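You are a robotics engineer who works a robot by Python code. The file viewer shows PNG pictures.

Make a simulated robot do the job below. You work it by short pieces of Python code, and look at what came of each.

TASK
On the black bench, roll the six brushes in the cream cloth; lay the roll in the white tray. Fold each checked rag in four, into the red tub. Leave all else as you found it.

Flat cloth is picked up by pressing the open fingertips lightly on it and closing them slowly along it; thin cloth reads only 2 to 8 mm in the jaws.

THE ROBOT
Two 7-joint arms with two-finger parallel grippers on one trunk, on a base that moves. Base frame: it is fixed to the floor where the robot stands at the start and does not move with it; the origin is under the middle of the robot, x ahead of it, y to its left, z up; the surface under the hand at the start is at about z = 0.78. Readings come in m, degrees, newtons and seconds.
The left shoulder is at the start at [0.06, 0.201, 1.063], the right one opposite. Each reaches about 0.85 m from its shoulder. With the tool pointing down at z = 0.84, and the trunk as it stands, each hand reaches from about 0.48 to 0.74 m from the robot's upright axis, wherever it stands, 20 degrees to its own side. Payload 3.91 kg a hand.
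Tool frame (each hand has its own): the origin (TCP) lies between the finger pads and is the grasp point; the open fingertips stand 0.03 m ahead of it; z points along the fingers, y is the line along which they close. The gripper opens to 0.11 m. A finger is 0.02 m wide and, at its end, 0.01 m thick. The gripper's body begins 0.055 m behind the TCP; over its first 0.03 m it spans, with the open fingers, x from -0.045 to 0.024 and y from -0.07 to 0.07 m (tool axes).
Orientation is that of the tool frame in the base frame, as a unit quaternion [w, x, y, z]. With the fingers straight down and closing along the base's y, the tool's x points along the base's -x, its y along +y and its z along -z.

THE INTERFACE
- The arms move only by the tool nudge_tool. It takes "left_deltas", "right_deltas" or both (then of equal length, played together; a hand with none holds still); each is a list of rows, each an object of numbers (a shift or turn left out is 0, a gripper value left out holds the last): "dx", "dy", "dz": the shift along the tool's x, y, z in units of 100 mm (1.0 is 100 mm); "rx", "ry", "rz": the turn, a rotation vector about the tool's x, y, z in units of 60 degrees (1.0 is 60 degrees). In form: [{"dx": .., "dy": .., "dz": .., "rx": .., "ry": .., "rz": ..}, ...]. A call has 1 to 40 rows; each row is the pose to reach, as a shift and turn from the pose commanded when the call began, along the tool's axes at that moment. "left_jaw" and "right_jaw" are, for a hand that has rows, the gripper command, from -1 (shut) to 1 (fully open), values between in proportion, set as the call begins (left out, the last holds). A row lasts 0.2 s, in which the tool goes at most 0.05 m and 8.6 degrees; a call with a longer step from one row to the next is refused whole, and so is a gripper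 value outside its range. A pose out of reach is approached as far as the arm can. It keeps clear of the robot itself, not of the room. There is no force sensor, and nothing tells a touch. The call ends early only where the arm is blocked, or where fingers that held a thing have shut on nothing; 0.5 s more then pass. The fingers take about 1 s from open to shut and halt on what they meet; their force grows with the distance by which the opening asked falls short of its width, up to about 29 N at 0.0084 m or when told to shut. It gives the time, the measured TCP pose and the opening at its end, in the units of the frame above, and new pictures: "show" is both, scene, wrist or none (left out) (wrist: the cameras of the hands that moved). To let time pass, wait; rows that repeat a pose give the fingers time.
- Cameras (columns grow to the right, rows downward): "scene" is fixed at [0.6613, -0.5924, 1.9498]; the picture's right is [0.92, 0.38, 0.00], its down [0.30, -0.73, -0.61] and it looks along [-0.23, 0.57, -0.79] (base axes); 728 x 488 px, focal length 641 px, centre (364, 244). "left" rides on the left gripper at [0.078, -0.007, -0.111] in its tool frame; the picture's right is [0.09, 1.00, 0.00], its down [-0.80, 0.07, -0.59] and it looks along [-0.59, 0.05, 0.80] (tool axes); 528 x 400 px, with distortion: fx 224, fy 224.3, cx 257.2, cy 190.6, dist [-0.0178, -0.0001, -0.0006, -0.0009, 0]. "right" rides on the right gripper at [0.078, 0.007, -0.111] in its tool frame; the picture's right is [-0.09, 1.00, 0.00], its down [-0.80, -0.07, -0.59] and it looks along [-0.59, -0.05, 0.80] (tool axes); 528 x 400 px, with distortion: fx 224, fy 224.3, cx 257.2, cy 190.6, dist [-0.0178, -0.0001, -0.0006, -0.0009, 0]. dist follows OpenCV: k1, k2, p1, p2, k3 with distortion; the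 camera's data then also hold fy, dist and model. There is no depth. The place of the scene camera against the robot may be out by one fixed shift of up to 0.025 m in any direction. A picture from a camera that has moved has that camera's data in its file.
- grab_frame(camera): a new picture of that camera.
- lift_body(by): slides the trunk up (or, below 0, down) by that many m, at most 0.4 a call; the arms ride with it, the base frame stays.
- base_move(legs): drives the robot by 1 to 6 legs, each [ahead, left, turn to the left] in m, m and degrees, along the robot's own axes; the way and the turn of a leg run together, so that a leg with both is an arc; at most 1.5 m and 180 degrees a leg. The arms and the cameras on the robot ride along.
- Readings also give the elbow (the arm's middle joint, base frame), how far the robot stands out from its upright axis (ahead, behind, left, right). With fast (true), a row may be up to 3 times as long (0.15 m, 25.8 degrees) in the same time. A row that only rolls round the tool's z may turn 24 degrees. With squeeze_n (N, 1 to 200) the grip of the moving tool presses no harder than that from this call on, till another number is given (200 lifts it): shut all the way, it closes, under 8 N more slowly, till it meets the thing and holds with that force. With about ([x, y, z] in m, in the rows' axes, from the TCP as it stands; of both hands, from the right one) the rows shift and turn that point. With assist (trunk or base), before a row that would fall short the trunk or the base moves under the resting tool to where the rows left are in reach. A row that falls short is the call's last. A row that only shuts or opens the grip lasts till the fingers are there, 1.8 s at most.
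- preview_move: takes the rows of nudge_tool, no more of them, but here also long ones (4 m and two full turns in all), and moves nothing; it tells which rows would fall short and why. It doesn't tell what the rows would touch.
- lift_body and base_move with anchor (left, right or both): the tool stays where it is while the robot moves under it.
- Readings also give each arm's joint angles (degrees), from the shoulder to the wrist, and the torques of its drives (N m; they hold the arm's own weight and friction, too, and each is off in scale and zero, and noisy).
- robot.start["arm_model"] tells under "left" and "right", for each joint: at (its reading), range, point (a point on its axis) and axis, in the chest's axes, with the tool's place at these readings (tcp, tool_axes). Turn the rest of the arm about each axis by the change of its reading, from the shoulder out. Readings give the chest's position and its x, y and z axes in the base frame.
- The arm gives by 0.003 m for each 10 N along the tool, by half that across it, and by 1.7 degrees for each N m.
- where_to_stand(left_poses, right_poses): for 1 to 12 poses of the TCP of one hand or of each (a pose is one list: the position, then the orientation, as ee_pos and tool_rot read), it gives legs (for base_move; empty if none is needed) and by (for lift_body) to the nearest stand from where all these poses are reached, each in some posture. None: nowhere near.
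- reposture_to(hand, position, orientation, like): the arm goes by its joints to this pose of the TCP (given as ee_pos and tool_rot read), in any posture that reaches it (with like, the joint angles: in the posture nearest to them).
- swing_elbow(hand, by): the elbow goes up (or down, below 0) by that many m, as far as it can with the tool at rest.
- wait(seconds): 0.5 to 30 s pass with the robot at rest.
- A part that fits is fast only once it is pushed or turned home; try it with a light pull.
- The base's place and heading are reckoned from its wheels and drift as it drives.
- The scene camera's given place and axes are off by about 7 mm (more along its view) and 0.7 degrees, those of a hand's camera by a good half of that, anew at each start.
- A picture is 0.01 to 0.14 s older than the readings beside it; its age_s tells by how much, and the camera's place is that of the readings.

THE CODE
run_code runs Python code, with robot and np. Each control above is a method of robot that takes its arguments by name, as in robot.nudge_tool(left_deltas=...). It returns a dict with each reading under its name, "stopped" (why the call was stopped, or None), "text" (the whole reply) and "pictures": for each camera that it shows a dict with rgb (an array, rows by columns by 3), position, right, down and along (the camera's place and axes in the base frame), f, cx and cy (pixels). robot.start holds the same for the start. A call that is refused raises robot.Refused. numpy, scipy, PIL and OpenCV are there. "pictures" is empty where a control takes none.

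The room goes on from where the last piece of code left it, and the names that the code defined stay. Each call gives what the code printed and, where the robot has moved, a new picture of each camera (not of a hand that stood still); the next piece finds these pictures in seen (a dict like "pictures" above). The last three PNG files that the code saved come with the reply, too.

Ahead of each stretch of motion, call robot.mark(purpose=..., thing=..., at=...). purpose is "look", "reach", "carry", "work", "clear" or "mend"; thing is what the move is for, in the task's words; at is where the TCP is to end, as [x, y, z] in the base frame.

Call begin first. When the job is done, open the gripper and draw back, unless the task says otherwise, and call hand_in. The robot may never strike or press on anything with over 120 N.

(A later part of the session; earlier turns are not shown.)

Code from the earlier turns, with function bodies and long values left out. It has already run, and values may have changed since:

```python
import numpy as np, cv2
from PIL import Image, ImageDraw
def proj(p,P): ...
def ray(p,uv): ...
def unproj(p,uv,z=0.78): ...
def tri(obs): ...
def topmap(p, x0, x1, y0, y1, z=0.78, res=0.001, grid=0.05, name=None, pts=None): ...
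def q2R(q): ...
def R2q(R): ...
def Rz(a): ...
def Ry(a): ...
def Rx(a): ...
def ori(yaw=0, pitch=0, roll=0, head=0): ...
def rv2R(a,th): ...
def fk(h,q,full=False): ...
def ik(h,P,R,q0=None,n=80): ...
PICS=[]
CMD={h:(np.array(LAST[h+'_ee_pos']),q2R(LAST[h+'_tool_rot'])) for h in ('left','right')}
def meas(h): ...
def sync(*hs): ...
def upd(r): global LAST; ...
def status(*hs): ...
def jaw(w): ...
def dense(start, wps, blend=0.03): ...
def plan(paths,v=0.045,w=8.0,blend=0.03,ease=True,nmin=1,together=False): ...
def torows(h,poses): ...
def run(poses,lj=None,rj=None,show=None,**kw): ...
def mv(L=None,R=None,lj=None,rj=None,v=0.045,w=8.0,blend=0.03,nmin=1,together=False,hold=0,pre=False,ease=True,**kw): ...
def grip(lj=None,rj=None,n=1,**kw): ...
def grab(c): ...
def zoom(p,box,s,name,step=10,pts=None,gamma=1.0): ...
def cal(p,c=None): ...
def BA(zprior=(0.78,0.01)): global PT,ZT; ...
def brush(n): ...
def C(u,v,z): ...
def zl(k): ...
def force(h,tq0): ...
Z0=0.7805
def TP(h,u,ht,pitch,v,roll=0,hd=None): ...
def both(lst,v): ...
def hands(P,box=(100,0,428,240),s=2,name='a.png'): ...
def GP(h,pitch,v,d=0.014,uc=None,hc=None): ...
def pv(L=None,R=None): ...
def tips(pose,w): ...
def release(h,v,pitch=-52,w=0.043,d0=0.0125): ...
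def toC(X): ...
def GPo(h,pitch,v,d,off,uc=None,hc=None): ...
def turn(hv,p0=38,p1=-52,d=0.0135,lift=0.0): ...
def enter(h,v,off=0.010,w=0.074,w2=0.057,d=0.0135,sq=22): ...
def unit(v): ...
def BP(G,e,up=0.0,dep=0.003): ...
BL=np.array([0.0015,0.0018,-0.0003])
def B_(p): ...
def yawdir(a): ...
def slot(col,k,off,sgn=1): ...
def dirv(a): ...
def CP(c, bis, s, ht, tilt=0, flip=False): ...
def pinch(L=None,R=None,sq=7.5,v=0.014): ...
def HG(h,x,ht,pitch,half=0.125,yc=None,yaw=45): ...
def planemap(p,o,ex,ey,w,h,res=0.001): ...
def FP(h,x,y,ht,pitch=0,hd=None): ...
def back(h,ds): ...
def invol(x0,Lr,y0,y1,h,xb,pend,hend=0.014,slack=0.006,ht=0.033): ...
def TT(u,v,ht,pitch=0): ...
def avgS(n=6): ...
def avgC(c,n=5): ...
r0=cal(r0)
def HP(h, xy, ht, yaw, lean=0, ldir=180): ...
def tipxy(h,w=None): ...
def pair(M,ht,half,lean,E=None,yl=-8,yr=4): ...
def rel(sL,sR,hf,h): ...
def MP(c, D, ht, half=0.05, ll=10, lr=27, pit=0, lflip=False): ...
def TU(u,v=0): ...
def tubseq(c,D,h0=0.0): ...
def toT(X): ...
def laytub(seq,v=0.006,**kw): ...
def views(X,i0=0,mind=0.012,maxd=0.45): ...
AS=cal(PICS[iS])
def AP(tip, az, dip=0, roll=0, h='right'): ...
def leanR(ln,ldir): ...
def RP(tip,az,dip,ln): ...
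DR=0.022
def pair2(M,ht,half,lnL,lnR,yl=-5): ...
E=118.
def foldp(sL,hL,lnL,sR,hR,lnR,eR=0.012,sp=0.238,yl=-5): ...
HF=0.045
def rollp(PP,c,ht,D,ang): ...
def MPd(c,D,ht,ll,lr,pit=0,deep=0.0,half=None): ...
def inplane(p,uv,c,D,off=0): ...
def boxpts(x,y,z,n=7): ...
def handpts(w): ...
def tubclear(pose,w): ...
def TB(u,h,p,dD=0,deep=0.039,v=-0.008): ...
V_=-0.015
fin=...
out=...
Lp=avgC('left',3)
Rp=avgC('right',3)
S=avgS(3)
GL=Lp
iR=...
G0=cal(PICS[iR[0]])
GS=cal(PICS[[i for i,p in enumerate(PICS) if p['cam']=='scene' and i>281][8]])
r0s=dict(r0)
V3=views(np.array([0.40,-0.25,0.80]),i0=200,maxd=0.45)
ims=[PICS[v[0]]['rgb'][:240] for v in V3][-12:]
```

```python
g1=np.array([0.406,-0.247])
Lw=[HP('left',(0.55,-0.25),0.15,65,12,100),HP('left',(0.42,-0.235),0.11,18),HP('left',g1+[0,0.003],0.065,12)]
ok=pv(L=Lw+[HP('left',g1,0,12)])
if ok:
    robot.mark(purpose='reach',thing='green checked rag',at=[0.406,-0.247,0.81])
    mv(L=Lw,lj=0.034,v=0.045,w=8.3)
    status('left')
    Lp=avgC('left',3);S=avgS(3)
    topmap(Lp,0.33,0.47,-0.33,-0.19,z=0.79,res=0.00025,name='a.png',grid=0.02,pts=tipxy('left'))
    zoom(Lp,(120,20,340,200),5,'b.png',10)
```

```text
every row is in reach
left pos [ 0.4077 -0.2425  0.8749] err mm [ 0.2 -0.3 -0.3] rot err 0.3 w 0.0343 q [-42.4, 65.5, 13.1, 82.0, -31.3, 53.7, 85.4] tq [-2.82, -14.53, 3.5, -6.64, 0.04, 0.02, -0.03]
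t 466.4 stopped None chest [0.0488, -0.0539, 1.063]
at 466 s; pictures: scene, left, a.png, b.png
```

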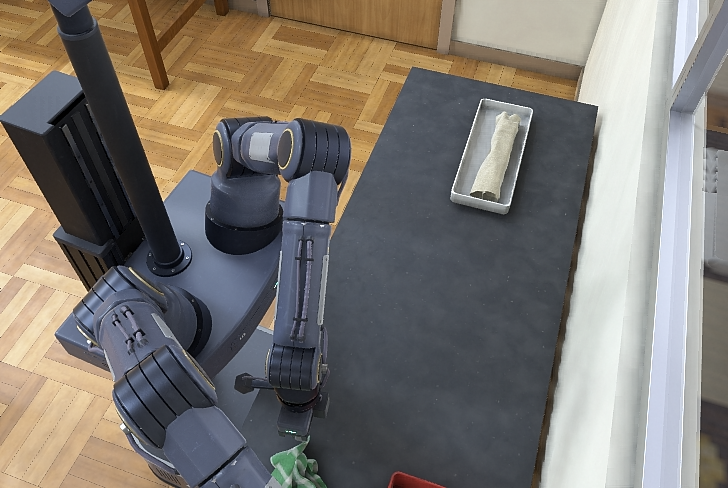

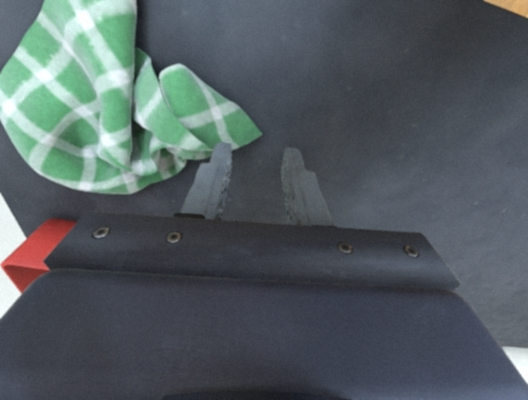

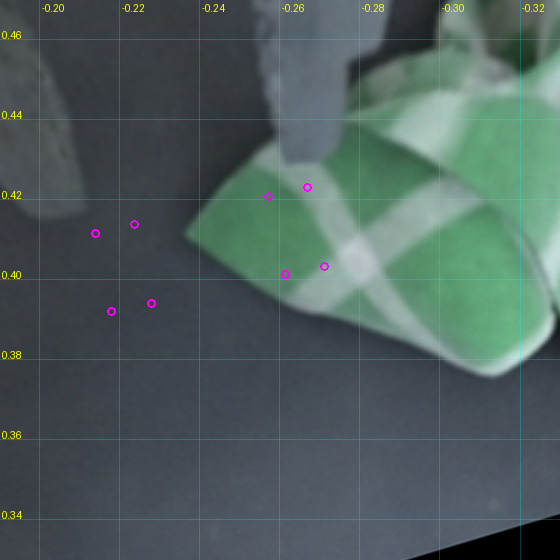

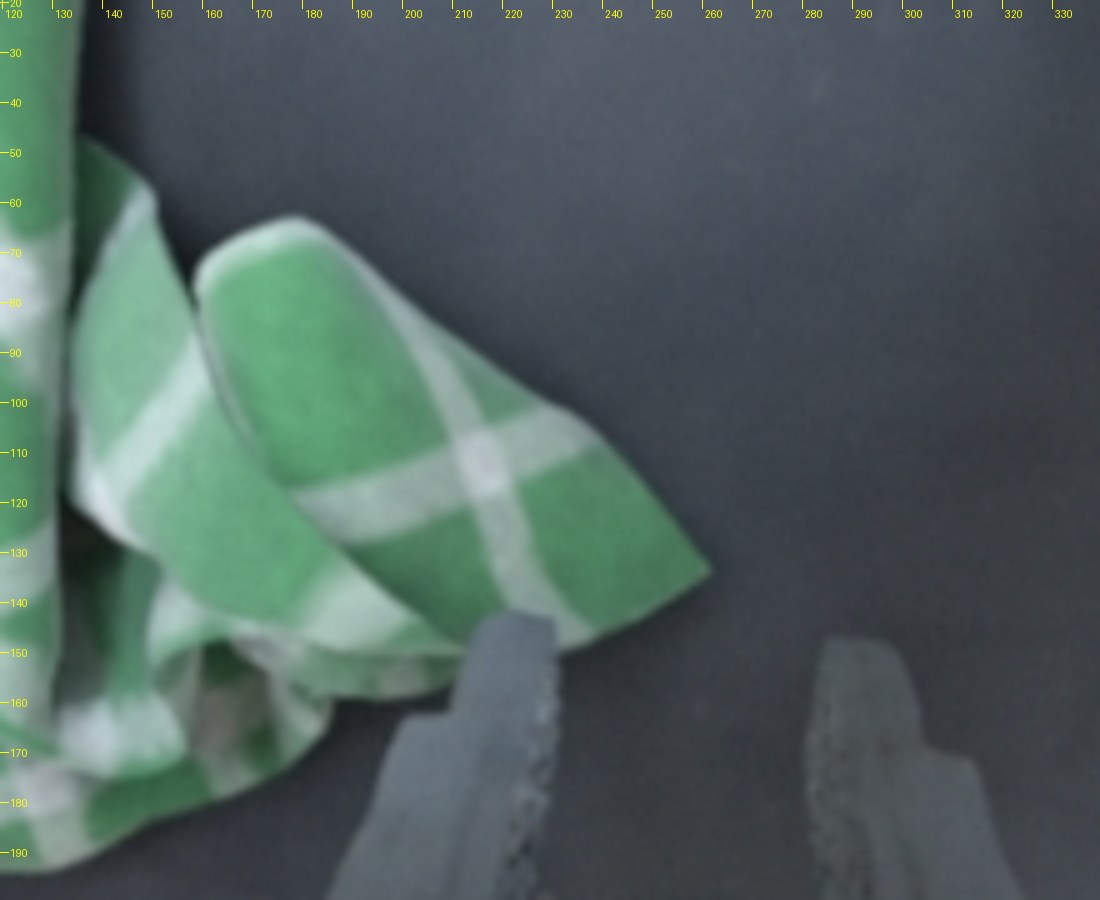

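```python
for n,o in dict(tip=[(Lp,(261.5,133.5)),(r0s,(88,181)),(G0,(388,172))],cross=[(Lp,(216,112)),(r0s,(51,182))],low=[(Lp,(233,104)),(r0s,(68,170.5))],up=[(Lp,(232,149)),(r0s,(68,195)),(G0,(394,161))],
   bulge=[(Lp,(178,63)),(G0,(447,133)),(GL,(517,194))],valley=[(Lp,(183,123)),(r0s,(31,196))]).items():
    X,er=tri(o);print(n,np.round(X-[0,0,Z0],3),er)
```

```text
tip [ 0.412 -0.235  0.011] [array([1.4, 1.2]), array([-1.6, -0.7]), array([-1.1, -0.2])]
cross [ 0.399 -0.278  0.027] [array([-0.,  1.]), array([-0.3, -0.4])]
low [ 0.397 -0.267 -0.001] [array([-0. ,  0.3]), array([-0.1, -0.1])]
up [ 0.422 -0.262  0.031] [array([-3.2, -2.5]), array([-1.3, -0.9]), array([-2.8,  3. ])]
bulge [ 0.37  -0.309  0.039] [array([-3.3, -1.4]), array([ 0.2, -1.1]), array([-1.7,  2.8])]
valley [ 0.406 -0.296  0.051] [array([-0. ,  1.9]), array([-0.4, -0.8])]
at 466 s; pictures: none, as the robot has not moved
```

```python
def APu(tip,az,dip):
    p,o=AP(tip,az,dip);return (p+BL*[0,1,1],o@Rz(180))   # camera on top
GZ=262;GD=36
gt=np.array([0.4075,-0.267,Z0+0.0135]);ax=APu(gt,GZ,GD)[1][:,2]
Lw=[APu(gt-0.075*ax+[0,0,0.02],GZ-25,60),APu(gt-0.05*ax,GZ,GD)]
ok=pv(L=Lw+[APu(gt,GZ,GD)])
print('lowest point of hand',np.round((APu(gt,GZ,GD)[0]+handpts(0.036)@APu(gt,GZ,GD)[1].T)[:,2].min()-ZT,4))
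if ok:
    robot.mark(purpose='reach',thing='green checked rag',at=list(np.round(APu(gt,GZ,GD)[0],3)))
    mv(L=Lw,lj=0.036,v=0.03,w=8.3)
    status('left')
    Lp=avgC('left',3);S=avgS(2)
    zoom(Lp,(170,30,350,200),5,'b.png',10,pts=[proj(Lp,t) for t in tips(APu(gt,GZ,GD),0.036)])
```

```text
every row is in reach
lowest point of hand 0.0061
left pos [ 0.4171 -0.2015  0.841 ] err mm [ 0.6 -0.4  0.3] rot err 0.3 w 0.0343 q [6.7, 72.5, 35.7, 106.1, 1.2, 8.2, 88.8] tq [-3.67, -12.17, 8.39, -0.28, 0.02, 0.0, -0.01]
t 469.2 stopped None chest [0.0491, -0.053, 1.0628]
at 469 s; pictures: scene, left, b.png
```

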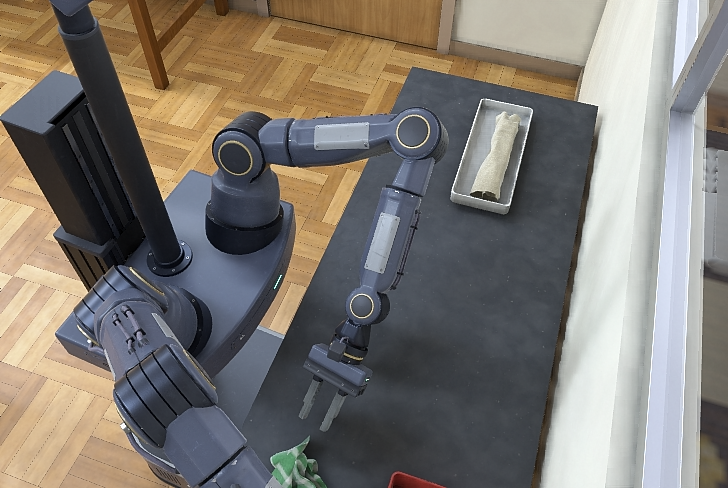

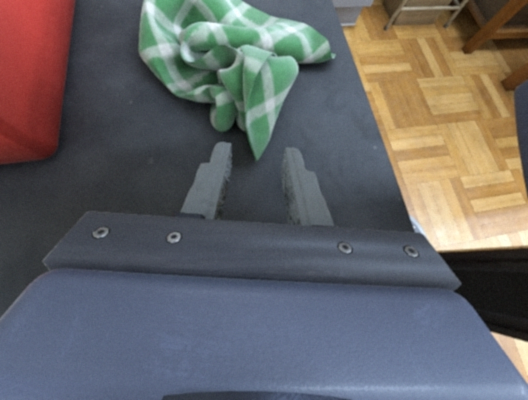

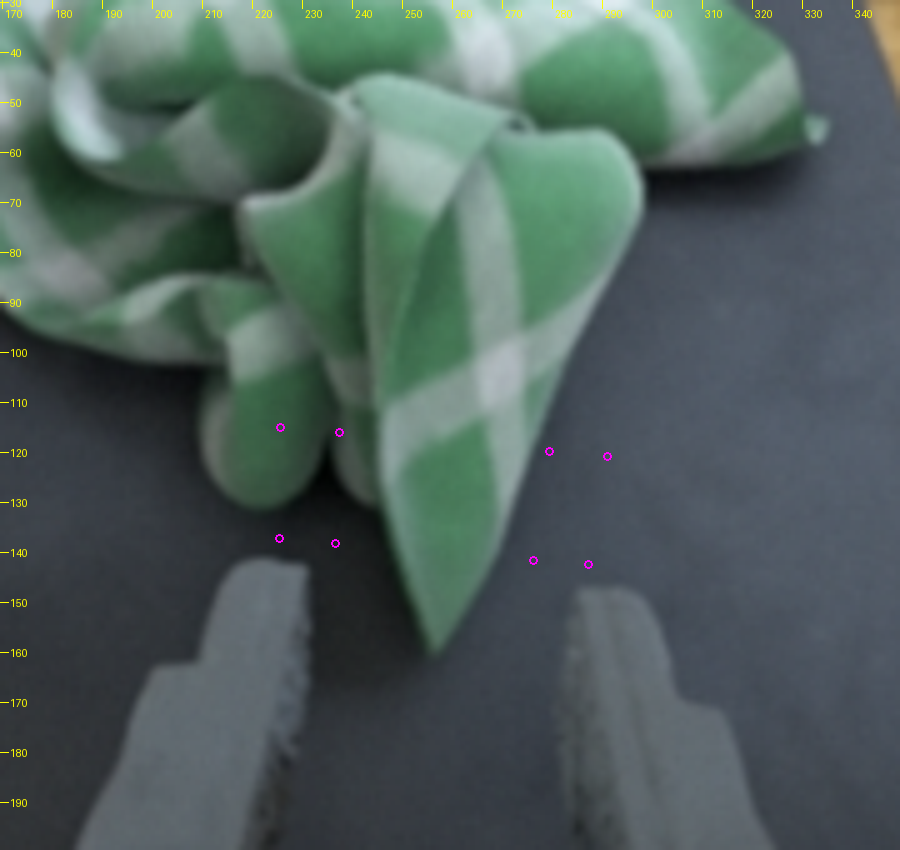

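```python
S=avgS(6);Lp=avgC('left',4)
Image.fromarray(S['rgb']).resize((1456,976),Image.BICUBIC).save('a.png')
zoom(Lp,(100,0,428,260),3,'b.png',20,pts=[proj(Lp,gt)])
topmap(S,0.25,0.85,-0.55,0.45,res=0.001,name='c.png')
print(gt,GZ,GD,CMD['left'][0],BL,HF,E,DR)
```

```text
[ 0.4075 -0.267   0.794 ] 262 36 [ 0.41650747 -0.2011085   0.84072282] [ 0.0015  0.0018 -0.0003] 0.045 118.0 0.022
at 469 s; pictures: a.png, b.png, c.png
```

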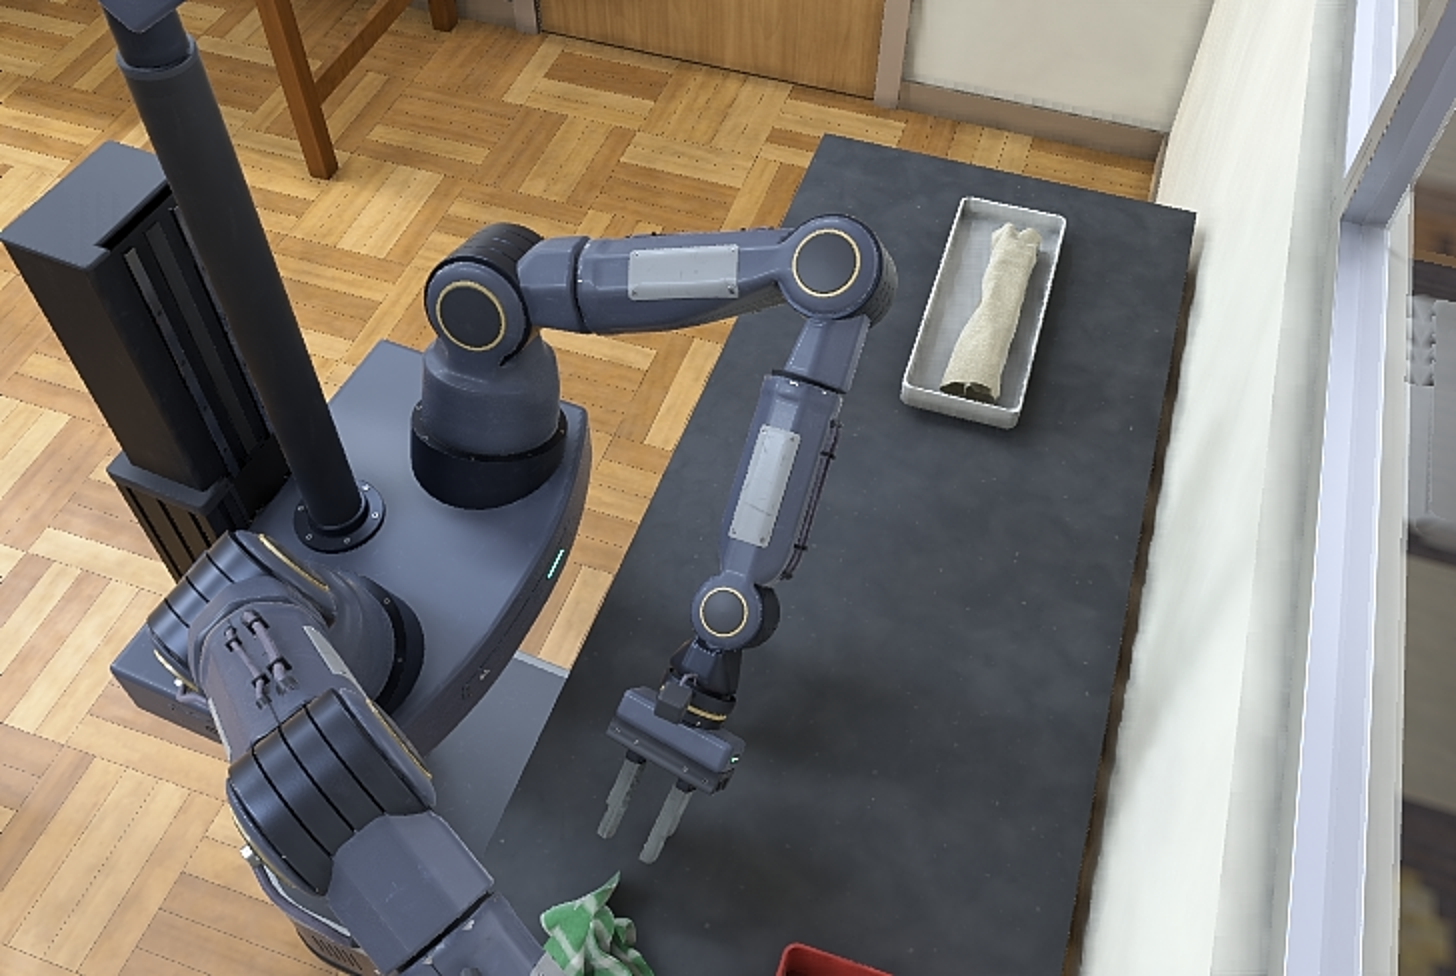

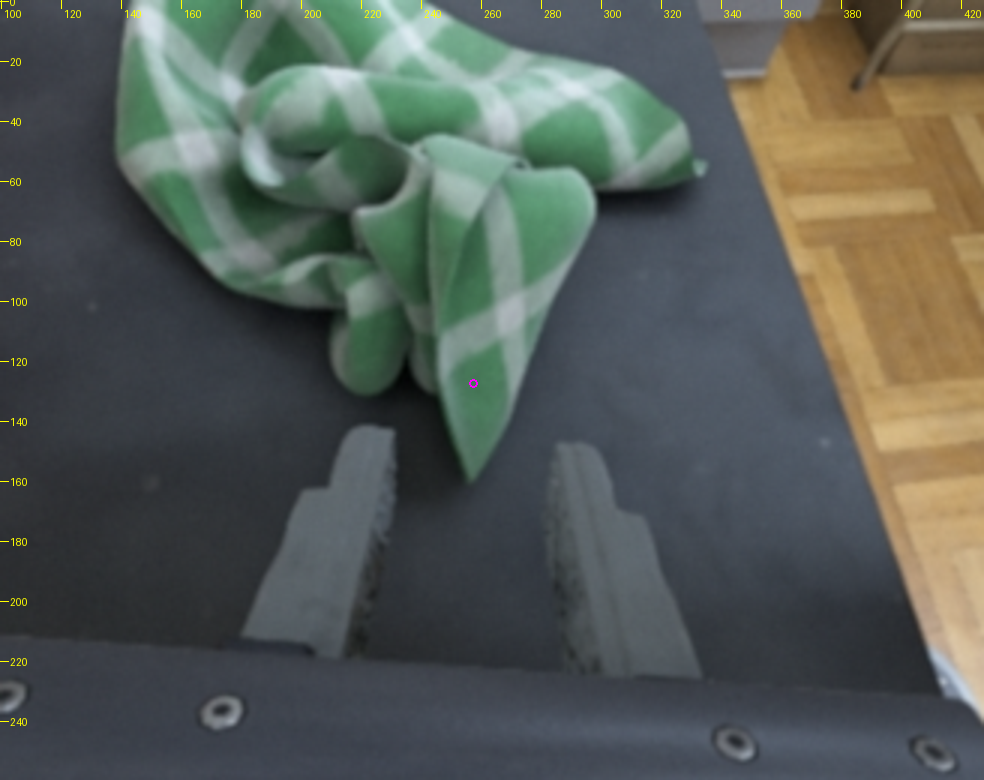

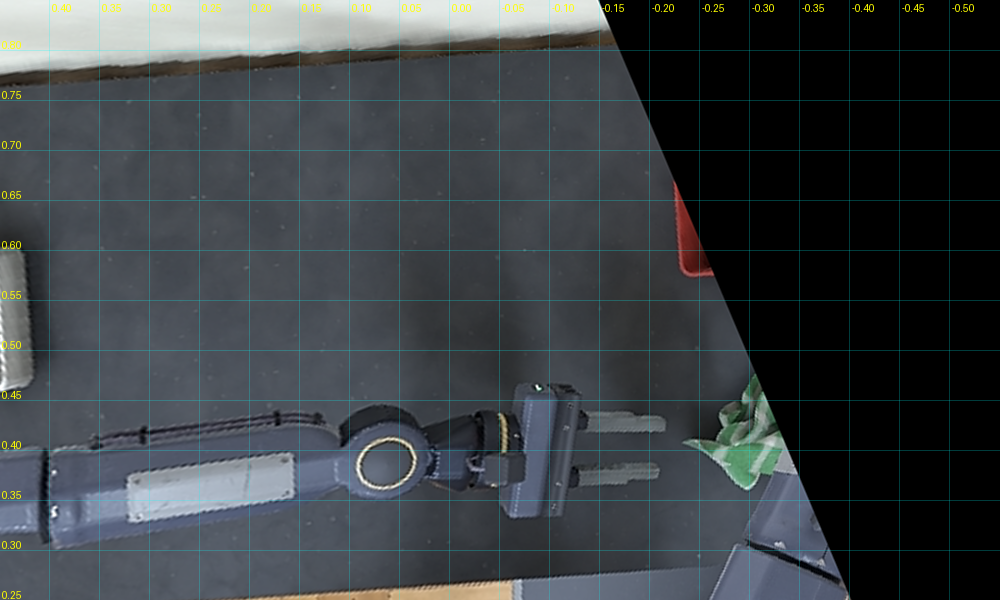

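```python
ax=CMD['left'][1][:,2]
g1=APu(gt-0.002*ax,GZ,GD)
robot.mark(purpose='reach',thing='green checked rag',at=[float(v) for v in g1[0]])
r=mv(L=[g1],v=0.02)
status('left')
Lp=avgC('left',4);S=avgS(4)
zoom(Lp,(160,40,360,240),5,'a.png',20)
zoom(S,(250,380,370,488),8,'b.png',10)
```

```text
left pos [ 0.4111 -0.2403  0.8121] err mm [-0.  -0.7 -0.4] rot err 0.3 w 0.0343 q [1.7, 79.4, 34.5, 100.8, 1.6, 5.1, 88.3] tq [-4.12, -12.84, 8.01, -0.4, 0.07, -0.08, 0.0]
t 470.3 stopped None chest [0.0491, -0.0533, 1.0628]
at 470 s; pictures: scene, left, a.png, b.png
```

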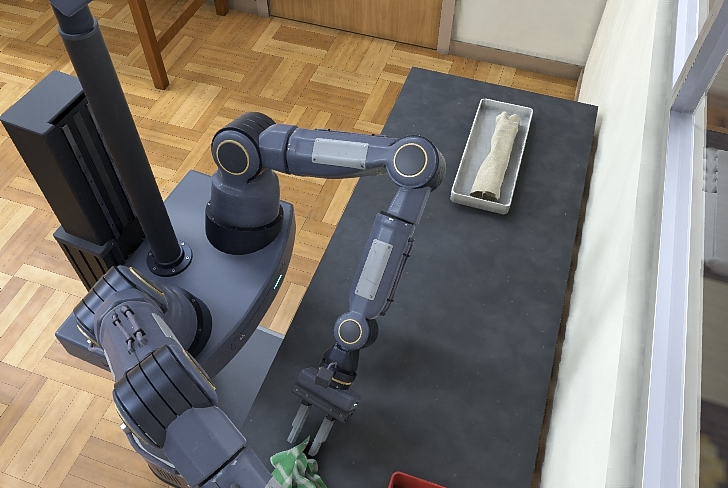

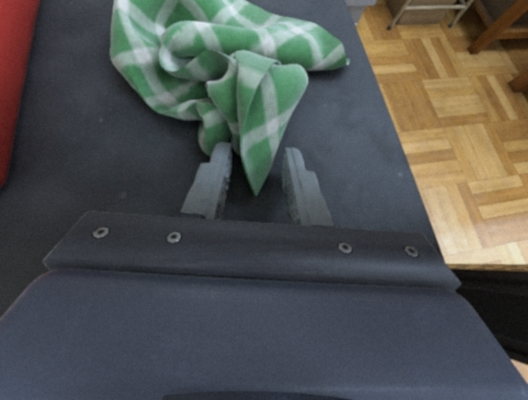

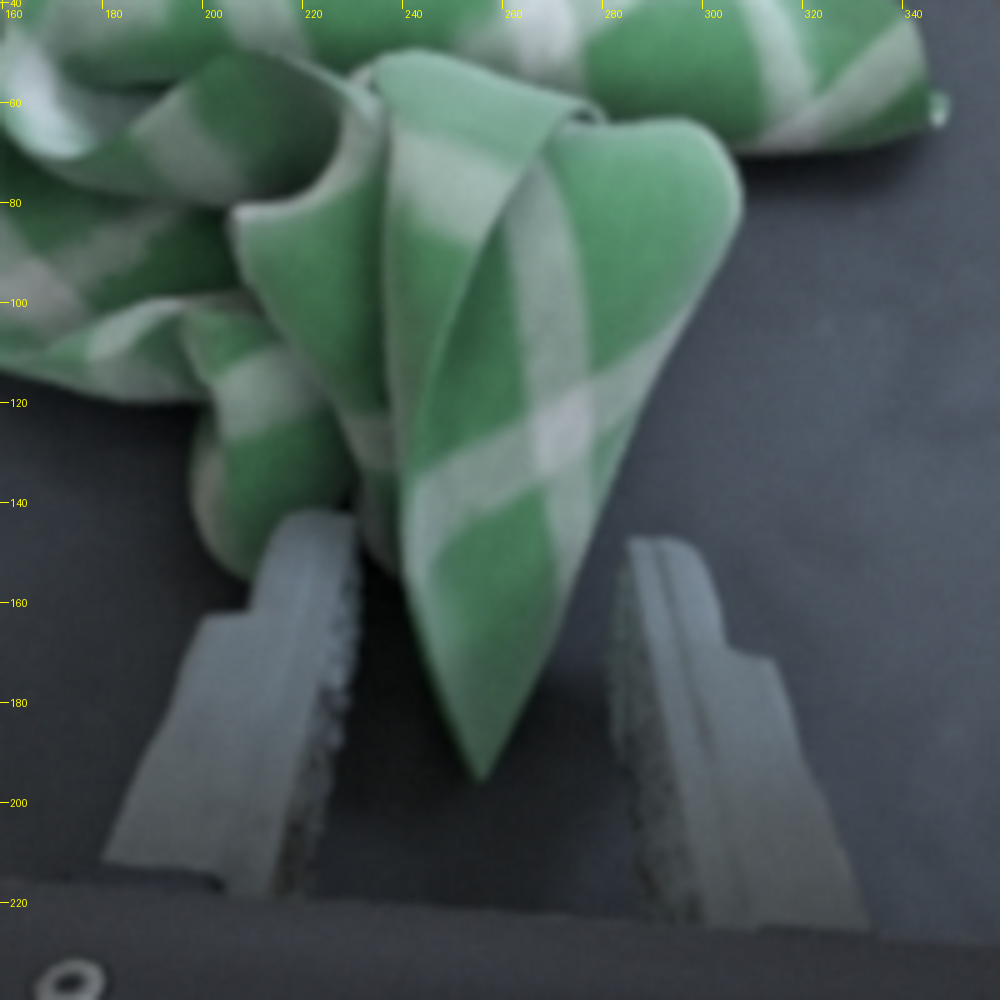

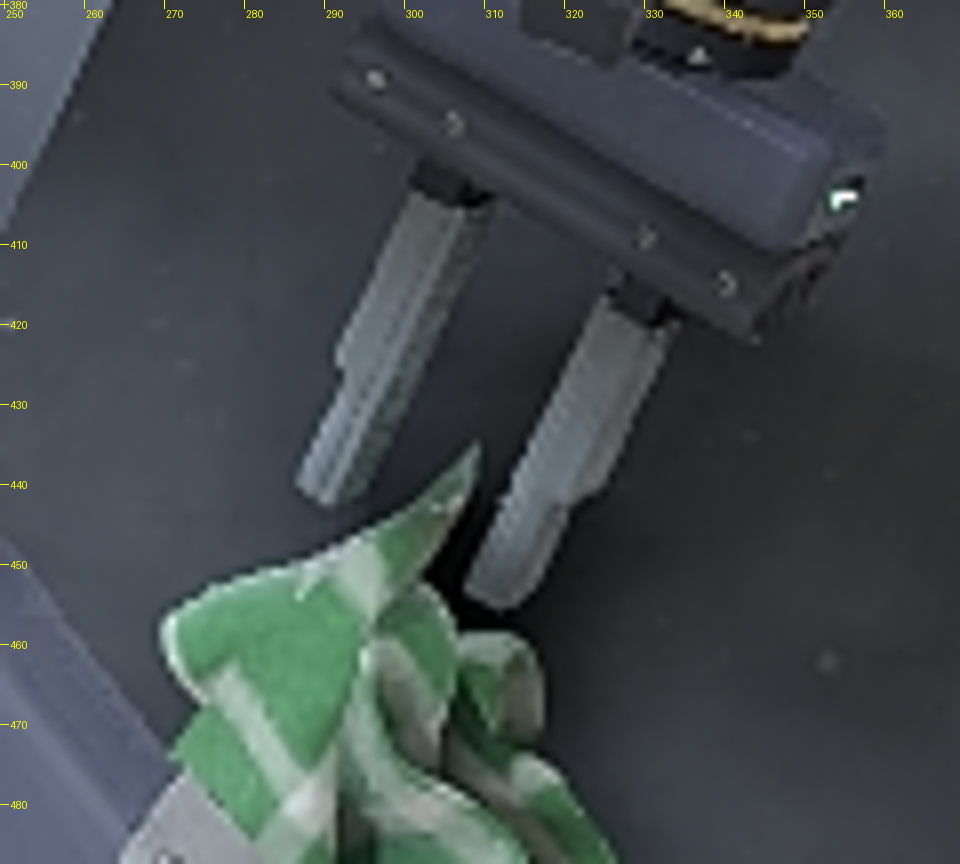

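```python
r=grip(lj=0,squeeze_n=12)
status('left')
Lp=avgC('left',4);S=avgS(4)
zoom(Lp,(160,40,360,240),5,'a.png',20)
zoom(S,(250,380,370,488),8,'b.png',10)
```

```text
left pos [ 0.4116 -0.2397  0.8116] err mm [ 0.5 -0.1 -0.9] rot err 0.4 w 0.002 q [1.8, 79.4, 34.4, 100.7, 1.7, 5.4, 88.3] tq [-4.03, -12.21, 8.18, -0.68, 0.04, -0.02, 0.03]
t 472.5 stopped None chest [0.0491, -0.0533, 1.0628]
at 473 s; pictures: scene, left, a.png, b.png
```

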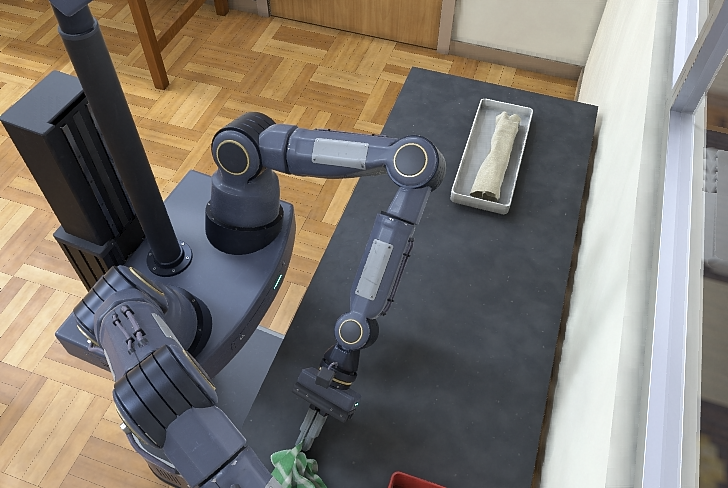

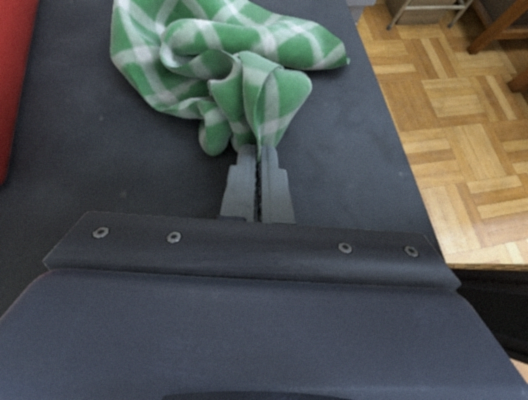

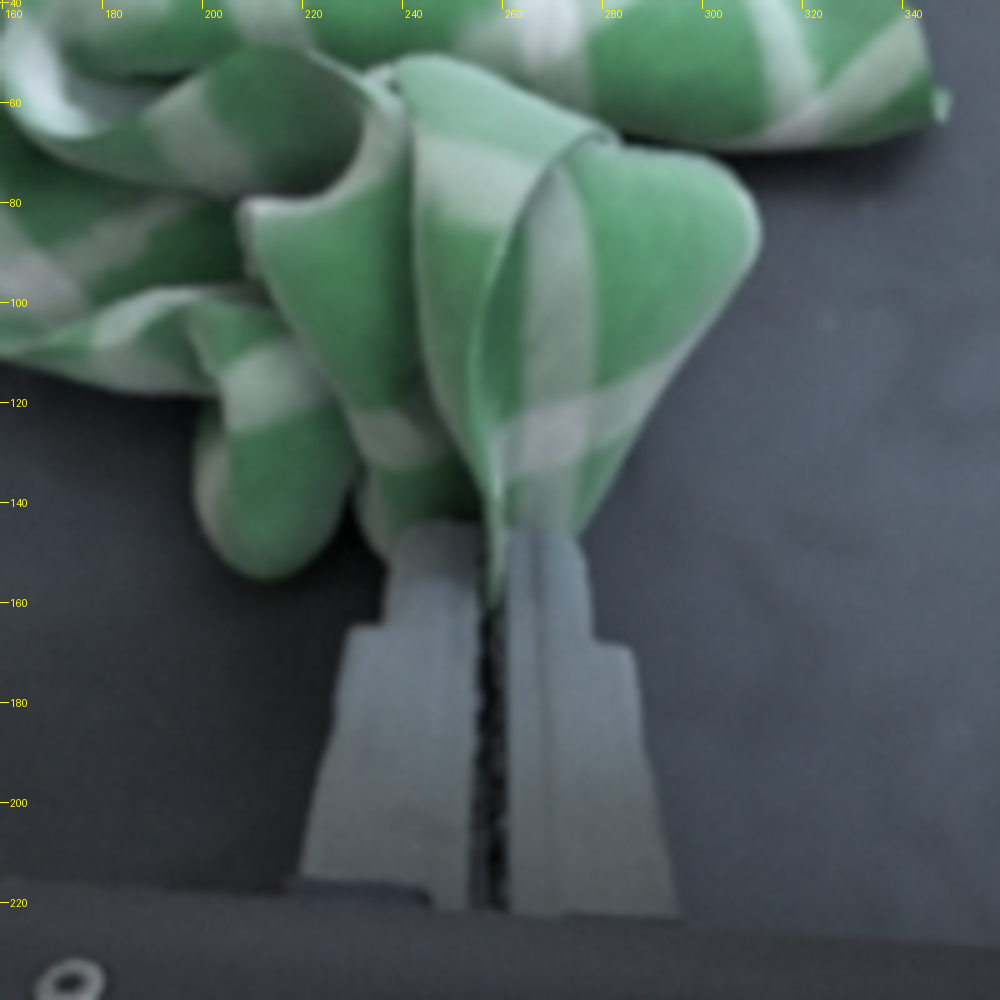

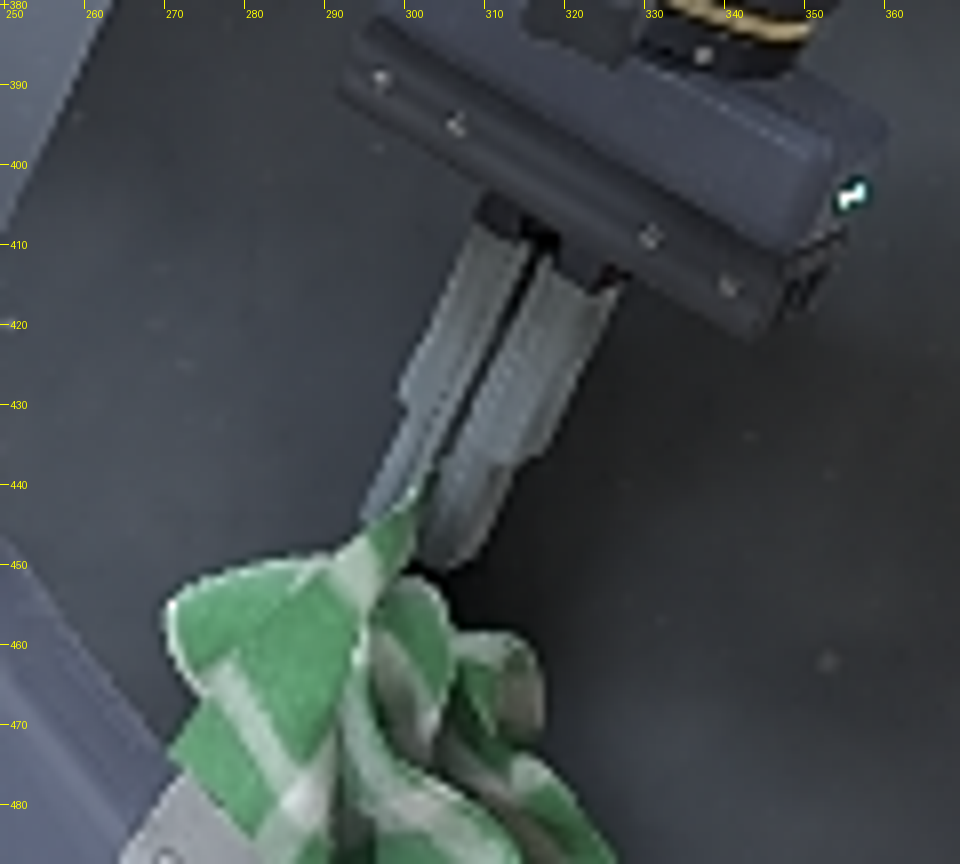

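```python
E=112.
Lw=[APu((0.412,-0.245,Z0+0.10),264,46),APu((0.44,-0.17,Z0+0.27),272,64),APu((0.495,-0.04,Z0+0.42),285,82),HP('left',(0.52,0.02),0.46,E)]
Rw=[AP((0.63,-0.38,0.955),93,60),AP((0.62,-0.33,0.97),92,50),AP((0.60,-0.26,0.975),91,33),AP((0.58,-0.19,0.975),90,15)]
r=mv(L=Lw,R=Rw,v=0.035,pre=True,together=True)
print({k:[j['range'] for j in robot.start['arm_model'][k]['joints']] if 'joints' in robot.start['arm_model'][k] else robot.start['arm_model'][k] for k in ['left']})
status()
for p in Rw: print(tubclear(p,0.036))
```

```text
18 rows: every row is in reach
{'left': {'at': [62.7, 8.27, -6.69, 105.32, -8.21, 47.95, -64.73], 'range': [[-129.0, 129.0], [-84.0, 118.0], [-147.0, 147.0], [2.0, 152.0], [-164.0, 164.0], [-115.0, 115.0], [-172.0, 172.0]], 'point': [[0.0592, 0.1449, -0.1507], [0.059, 0.1999, 0.0006], [0.0656, 0.2464, 0.0905], [0.081, 0.3548, 0.3002], [0.1128, 0.4219, 0.2334], [0.1803, 0.5644, 0.0915], [0.1803, 0.5645, 0.0215]], 'axis': [[-0.0009, 0.3416, 0.9399], [-0.8885, 0.431, -0.1575], [-0.0651, -0.4581, -0.8865], [-0.9354, 0.3375, -0.1057], [-0.3181, -0.672, 0.6688], [-0.9037, 0.4281, 0.0004], [-0.0002, -0.0014, 1.0]], 'slides': [False, False, False, False, False, False, False], 'tcp': [0.1803, 0.5647, -0.1135], 'tool_axes': [[-1.0, 0.0013, -0.0002], [0.0013, 1.0, 0.0015], [0.0002, 0.0014, -1.0]]}}
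left pos [ 0.4116 -0.2397  0.8116] err mm [ 0.5 -0.1 -0.9] rot err 0.4 w 0.002 q [1.8, 79.4, 34.4, 100.7, 1.7, 5.4, 88.3] tq [-4.03, -12.21, 8.18, -0.68, 0.04, -0.02, 0.03]
right pos [ 0.6346 -0.4225  0.9452] err mm [ 0.1 -1.  -0.8] rot err 0.3 w 0.0179 q [17.4, 47.4, -12.3, 58.2, 19.3, 72.3, -129.2] tq [-5.73, -18.24, 0.65, -5.85, 0.44, 0.14, -0.04]
t 472.5 stopped None chest [0.0491, -0.0533, 1.0628]
0.094
0.108
0.099
0.05
at 473 s; pictures: scene
```

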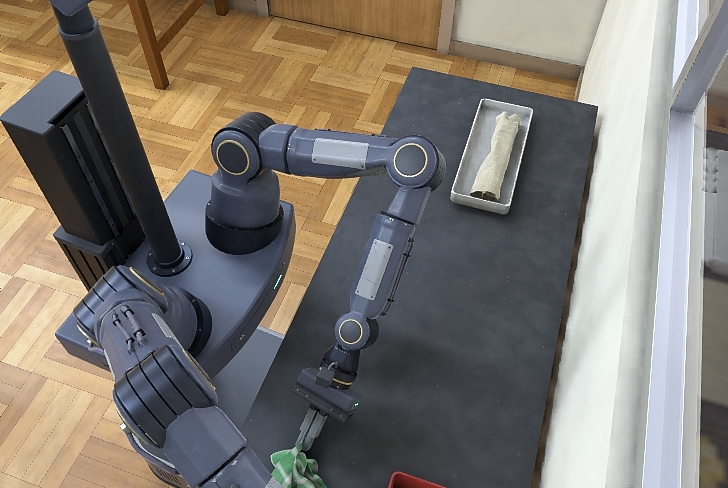

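```python
robot.mark(purpose='carry',thing='green checked rag',at=[float(v) for v in Lw[-1][0]])
r=mv(L=Lw,R=Rw,rj=0.036,v=0.032,together=True,squeeze_n=12)
status()
S=avgS(1);Rp=avgC('right',1);Lp=avgC('left',1)
zoom(S,(300,120,520,420),4,'a.png',20)
```

```text
left pos [0.5224 0.021  1.2706] err mm [ 0.9 -0.8  0.4] rot err 0.2 w 0.002 q [-36.0, 32.1, -8.4, 47.2, -14.1, 109.9, 137.0] tq [-3.69, -10.42, 1.22, -8.44, -0.01, -0.08, 0.1]
right pos [ 0.5804 -0.2199  0.9828] err mm [ 0.4 -0.9  0. ] rot err 0.2 w 0.0359 q [21.6, 49.1, 5.1, 79.2, 48.5, 79.7, -129.7] tq [-5.66, -17.26, 2.68, -3.63, 0.8, 0.63, 0.0]
t 476.9 stopped None chest [0.0488, -0.053, 1.0639]
at 477 s; pictures: scene, right, left, a.png
```

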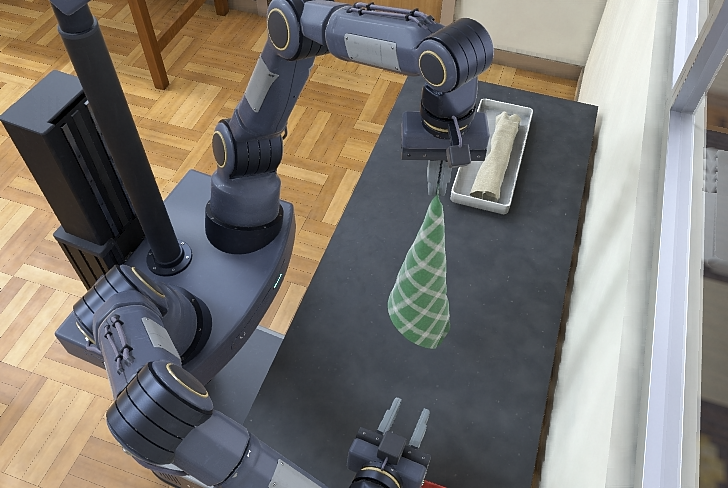

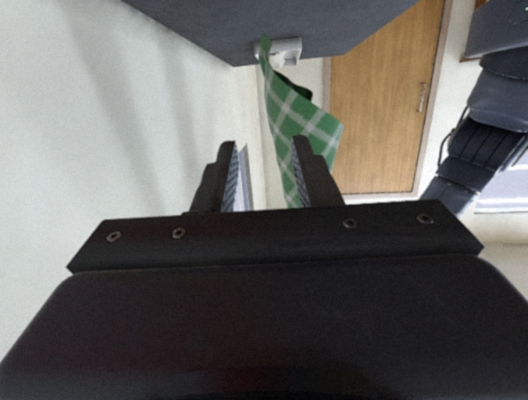

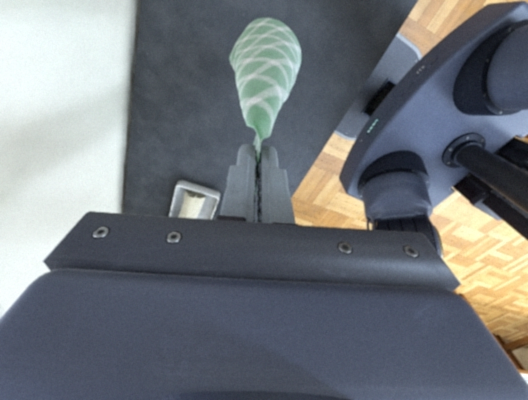

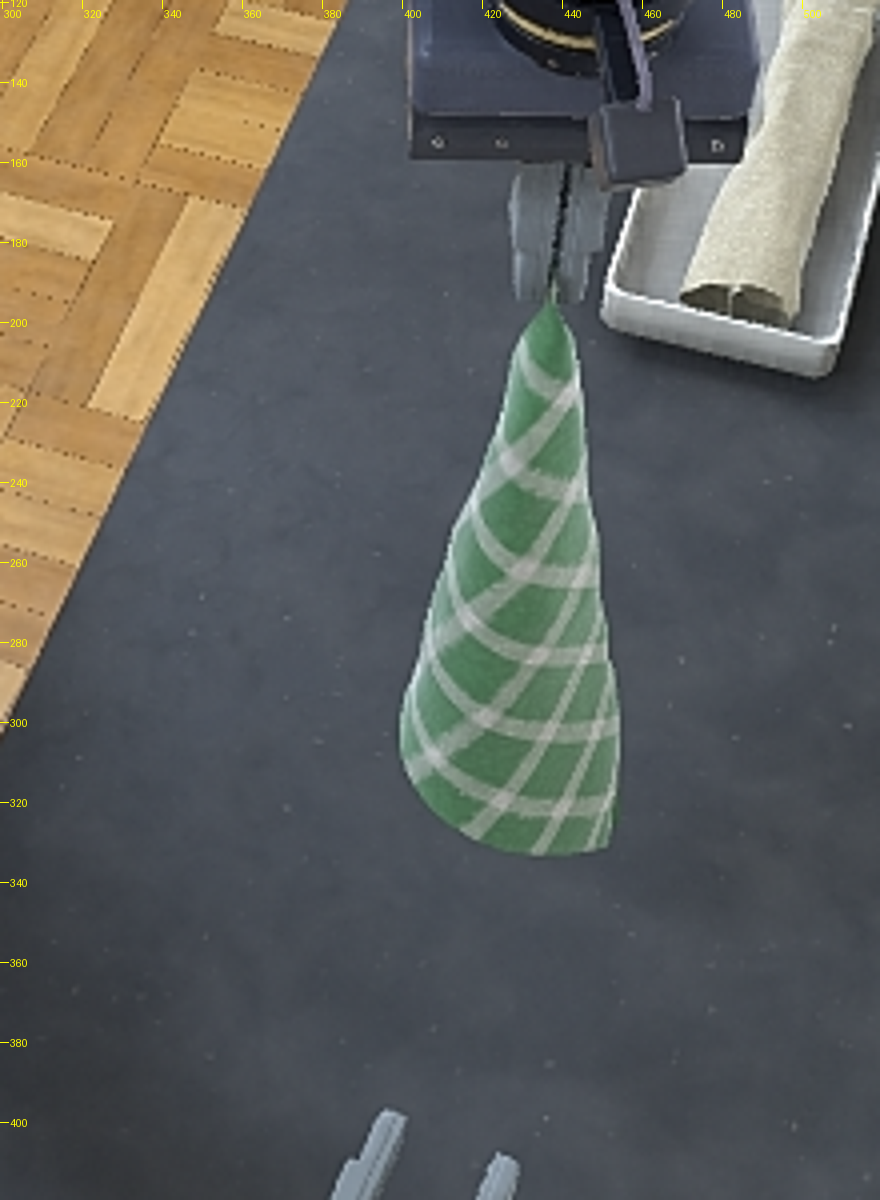

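```python
import time
fr=[]
for i in range(8):
    s_=cal(grab('scene'));r_=cal(grab('right'));l_=cal(grab('left'))
    fr.append((s_,r_,l_));time.sleep(0.1)
A=np.hstack([np.array(zoom(f[0],(380,180,480,380),2,None,0)) for f in fr])
B=np.hstack([np.array(zoom(f[1],(240,20,360,220),2,None,0,gamma=0.6).rotate(180).resize((200,333))) for f in fr])
C=np.hstack([np.array(zoom(f[2],(215,0,315,160),2,None,0)) for f in fr])
Image.fromarray(np.vstack([A,B,C])).save('a.png')
```

```text
at 482 s; pictures: a.png
```

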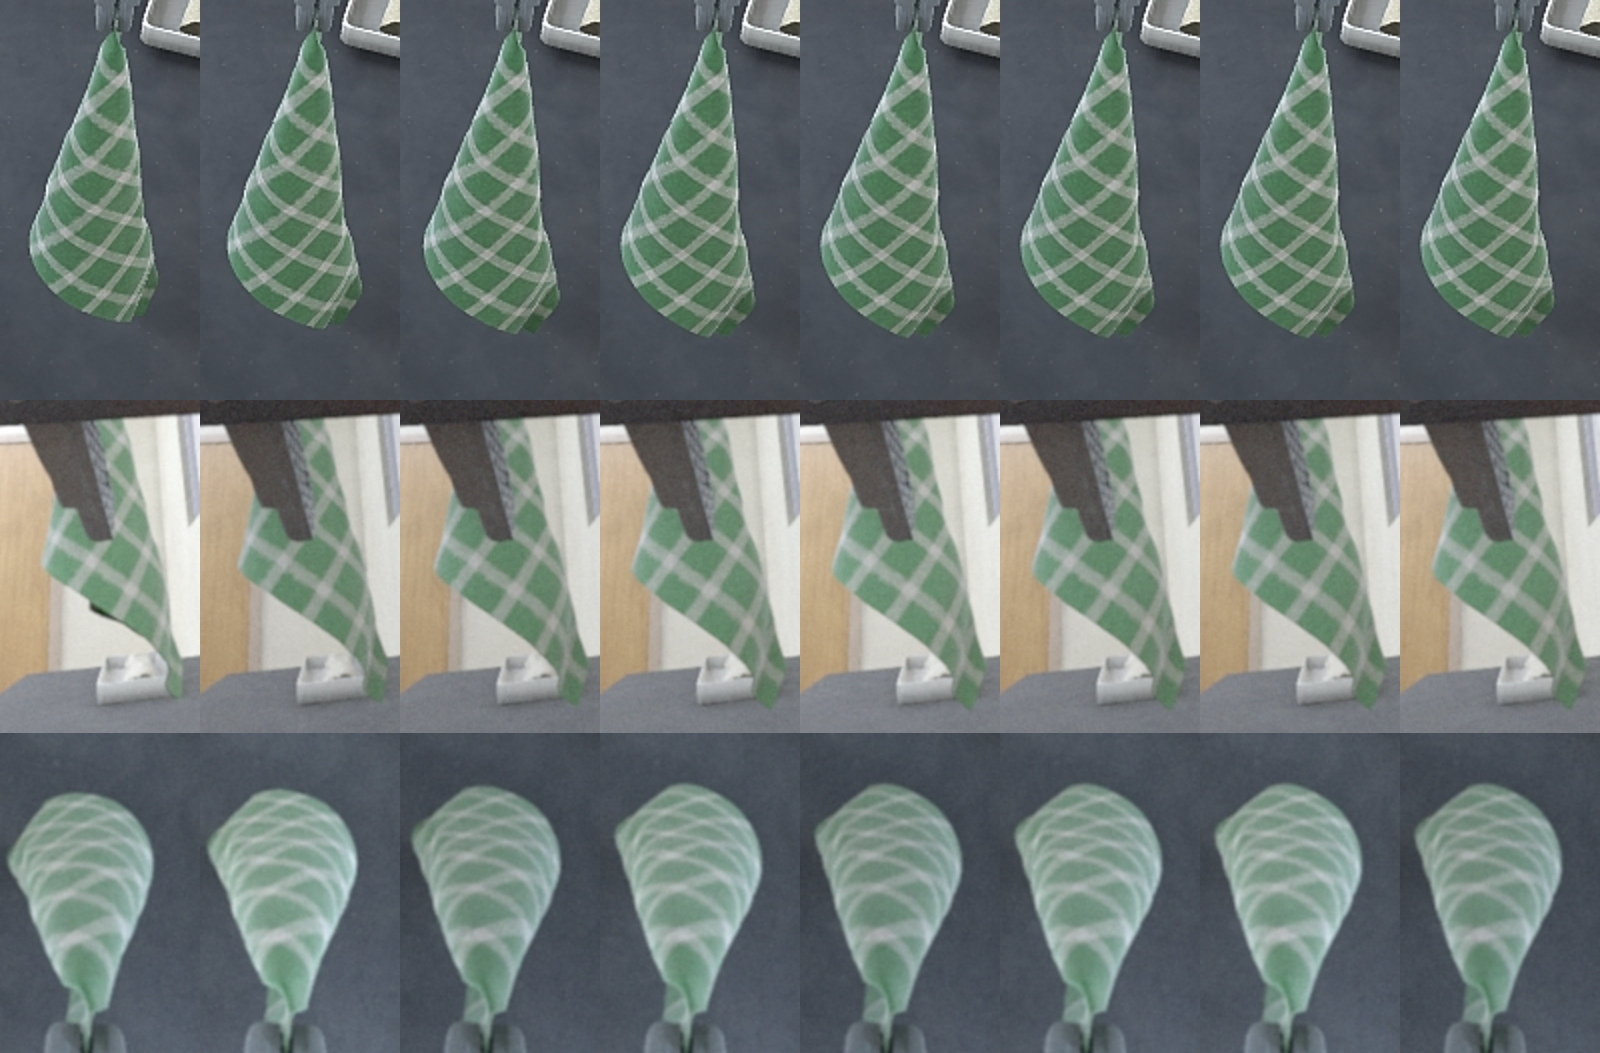

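```python
S=avgS(3);Rp=avgC('right',3);Lp=avgC('left',3)
zoom(S,(380,180,480,360),6,'a.png',10)
zoom(Rp,(230,10,360,220),5,'b.png',10,gamma=0.7)
zoom(Lp,(210,10,320,170),6,'c.png',10)
print(Rp['position'],Lp['position'])
```

```text
[ 0.57713949 -0.34434195  0.9404312 ] [ 0.5533577  -0.04453729  1.37995759]
at 482 s; pictures: a.png, b.png, c.png
```

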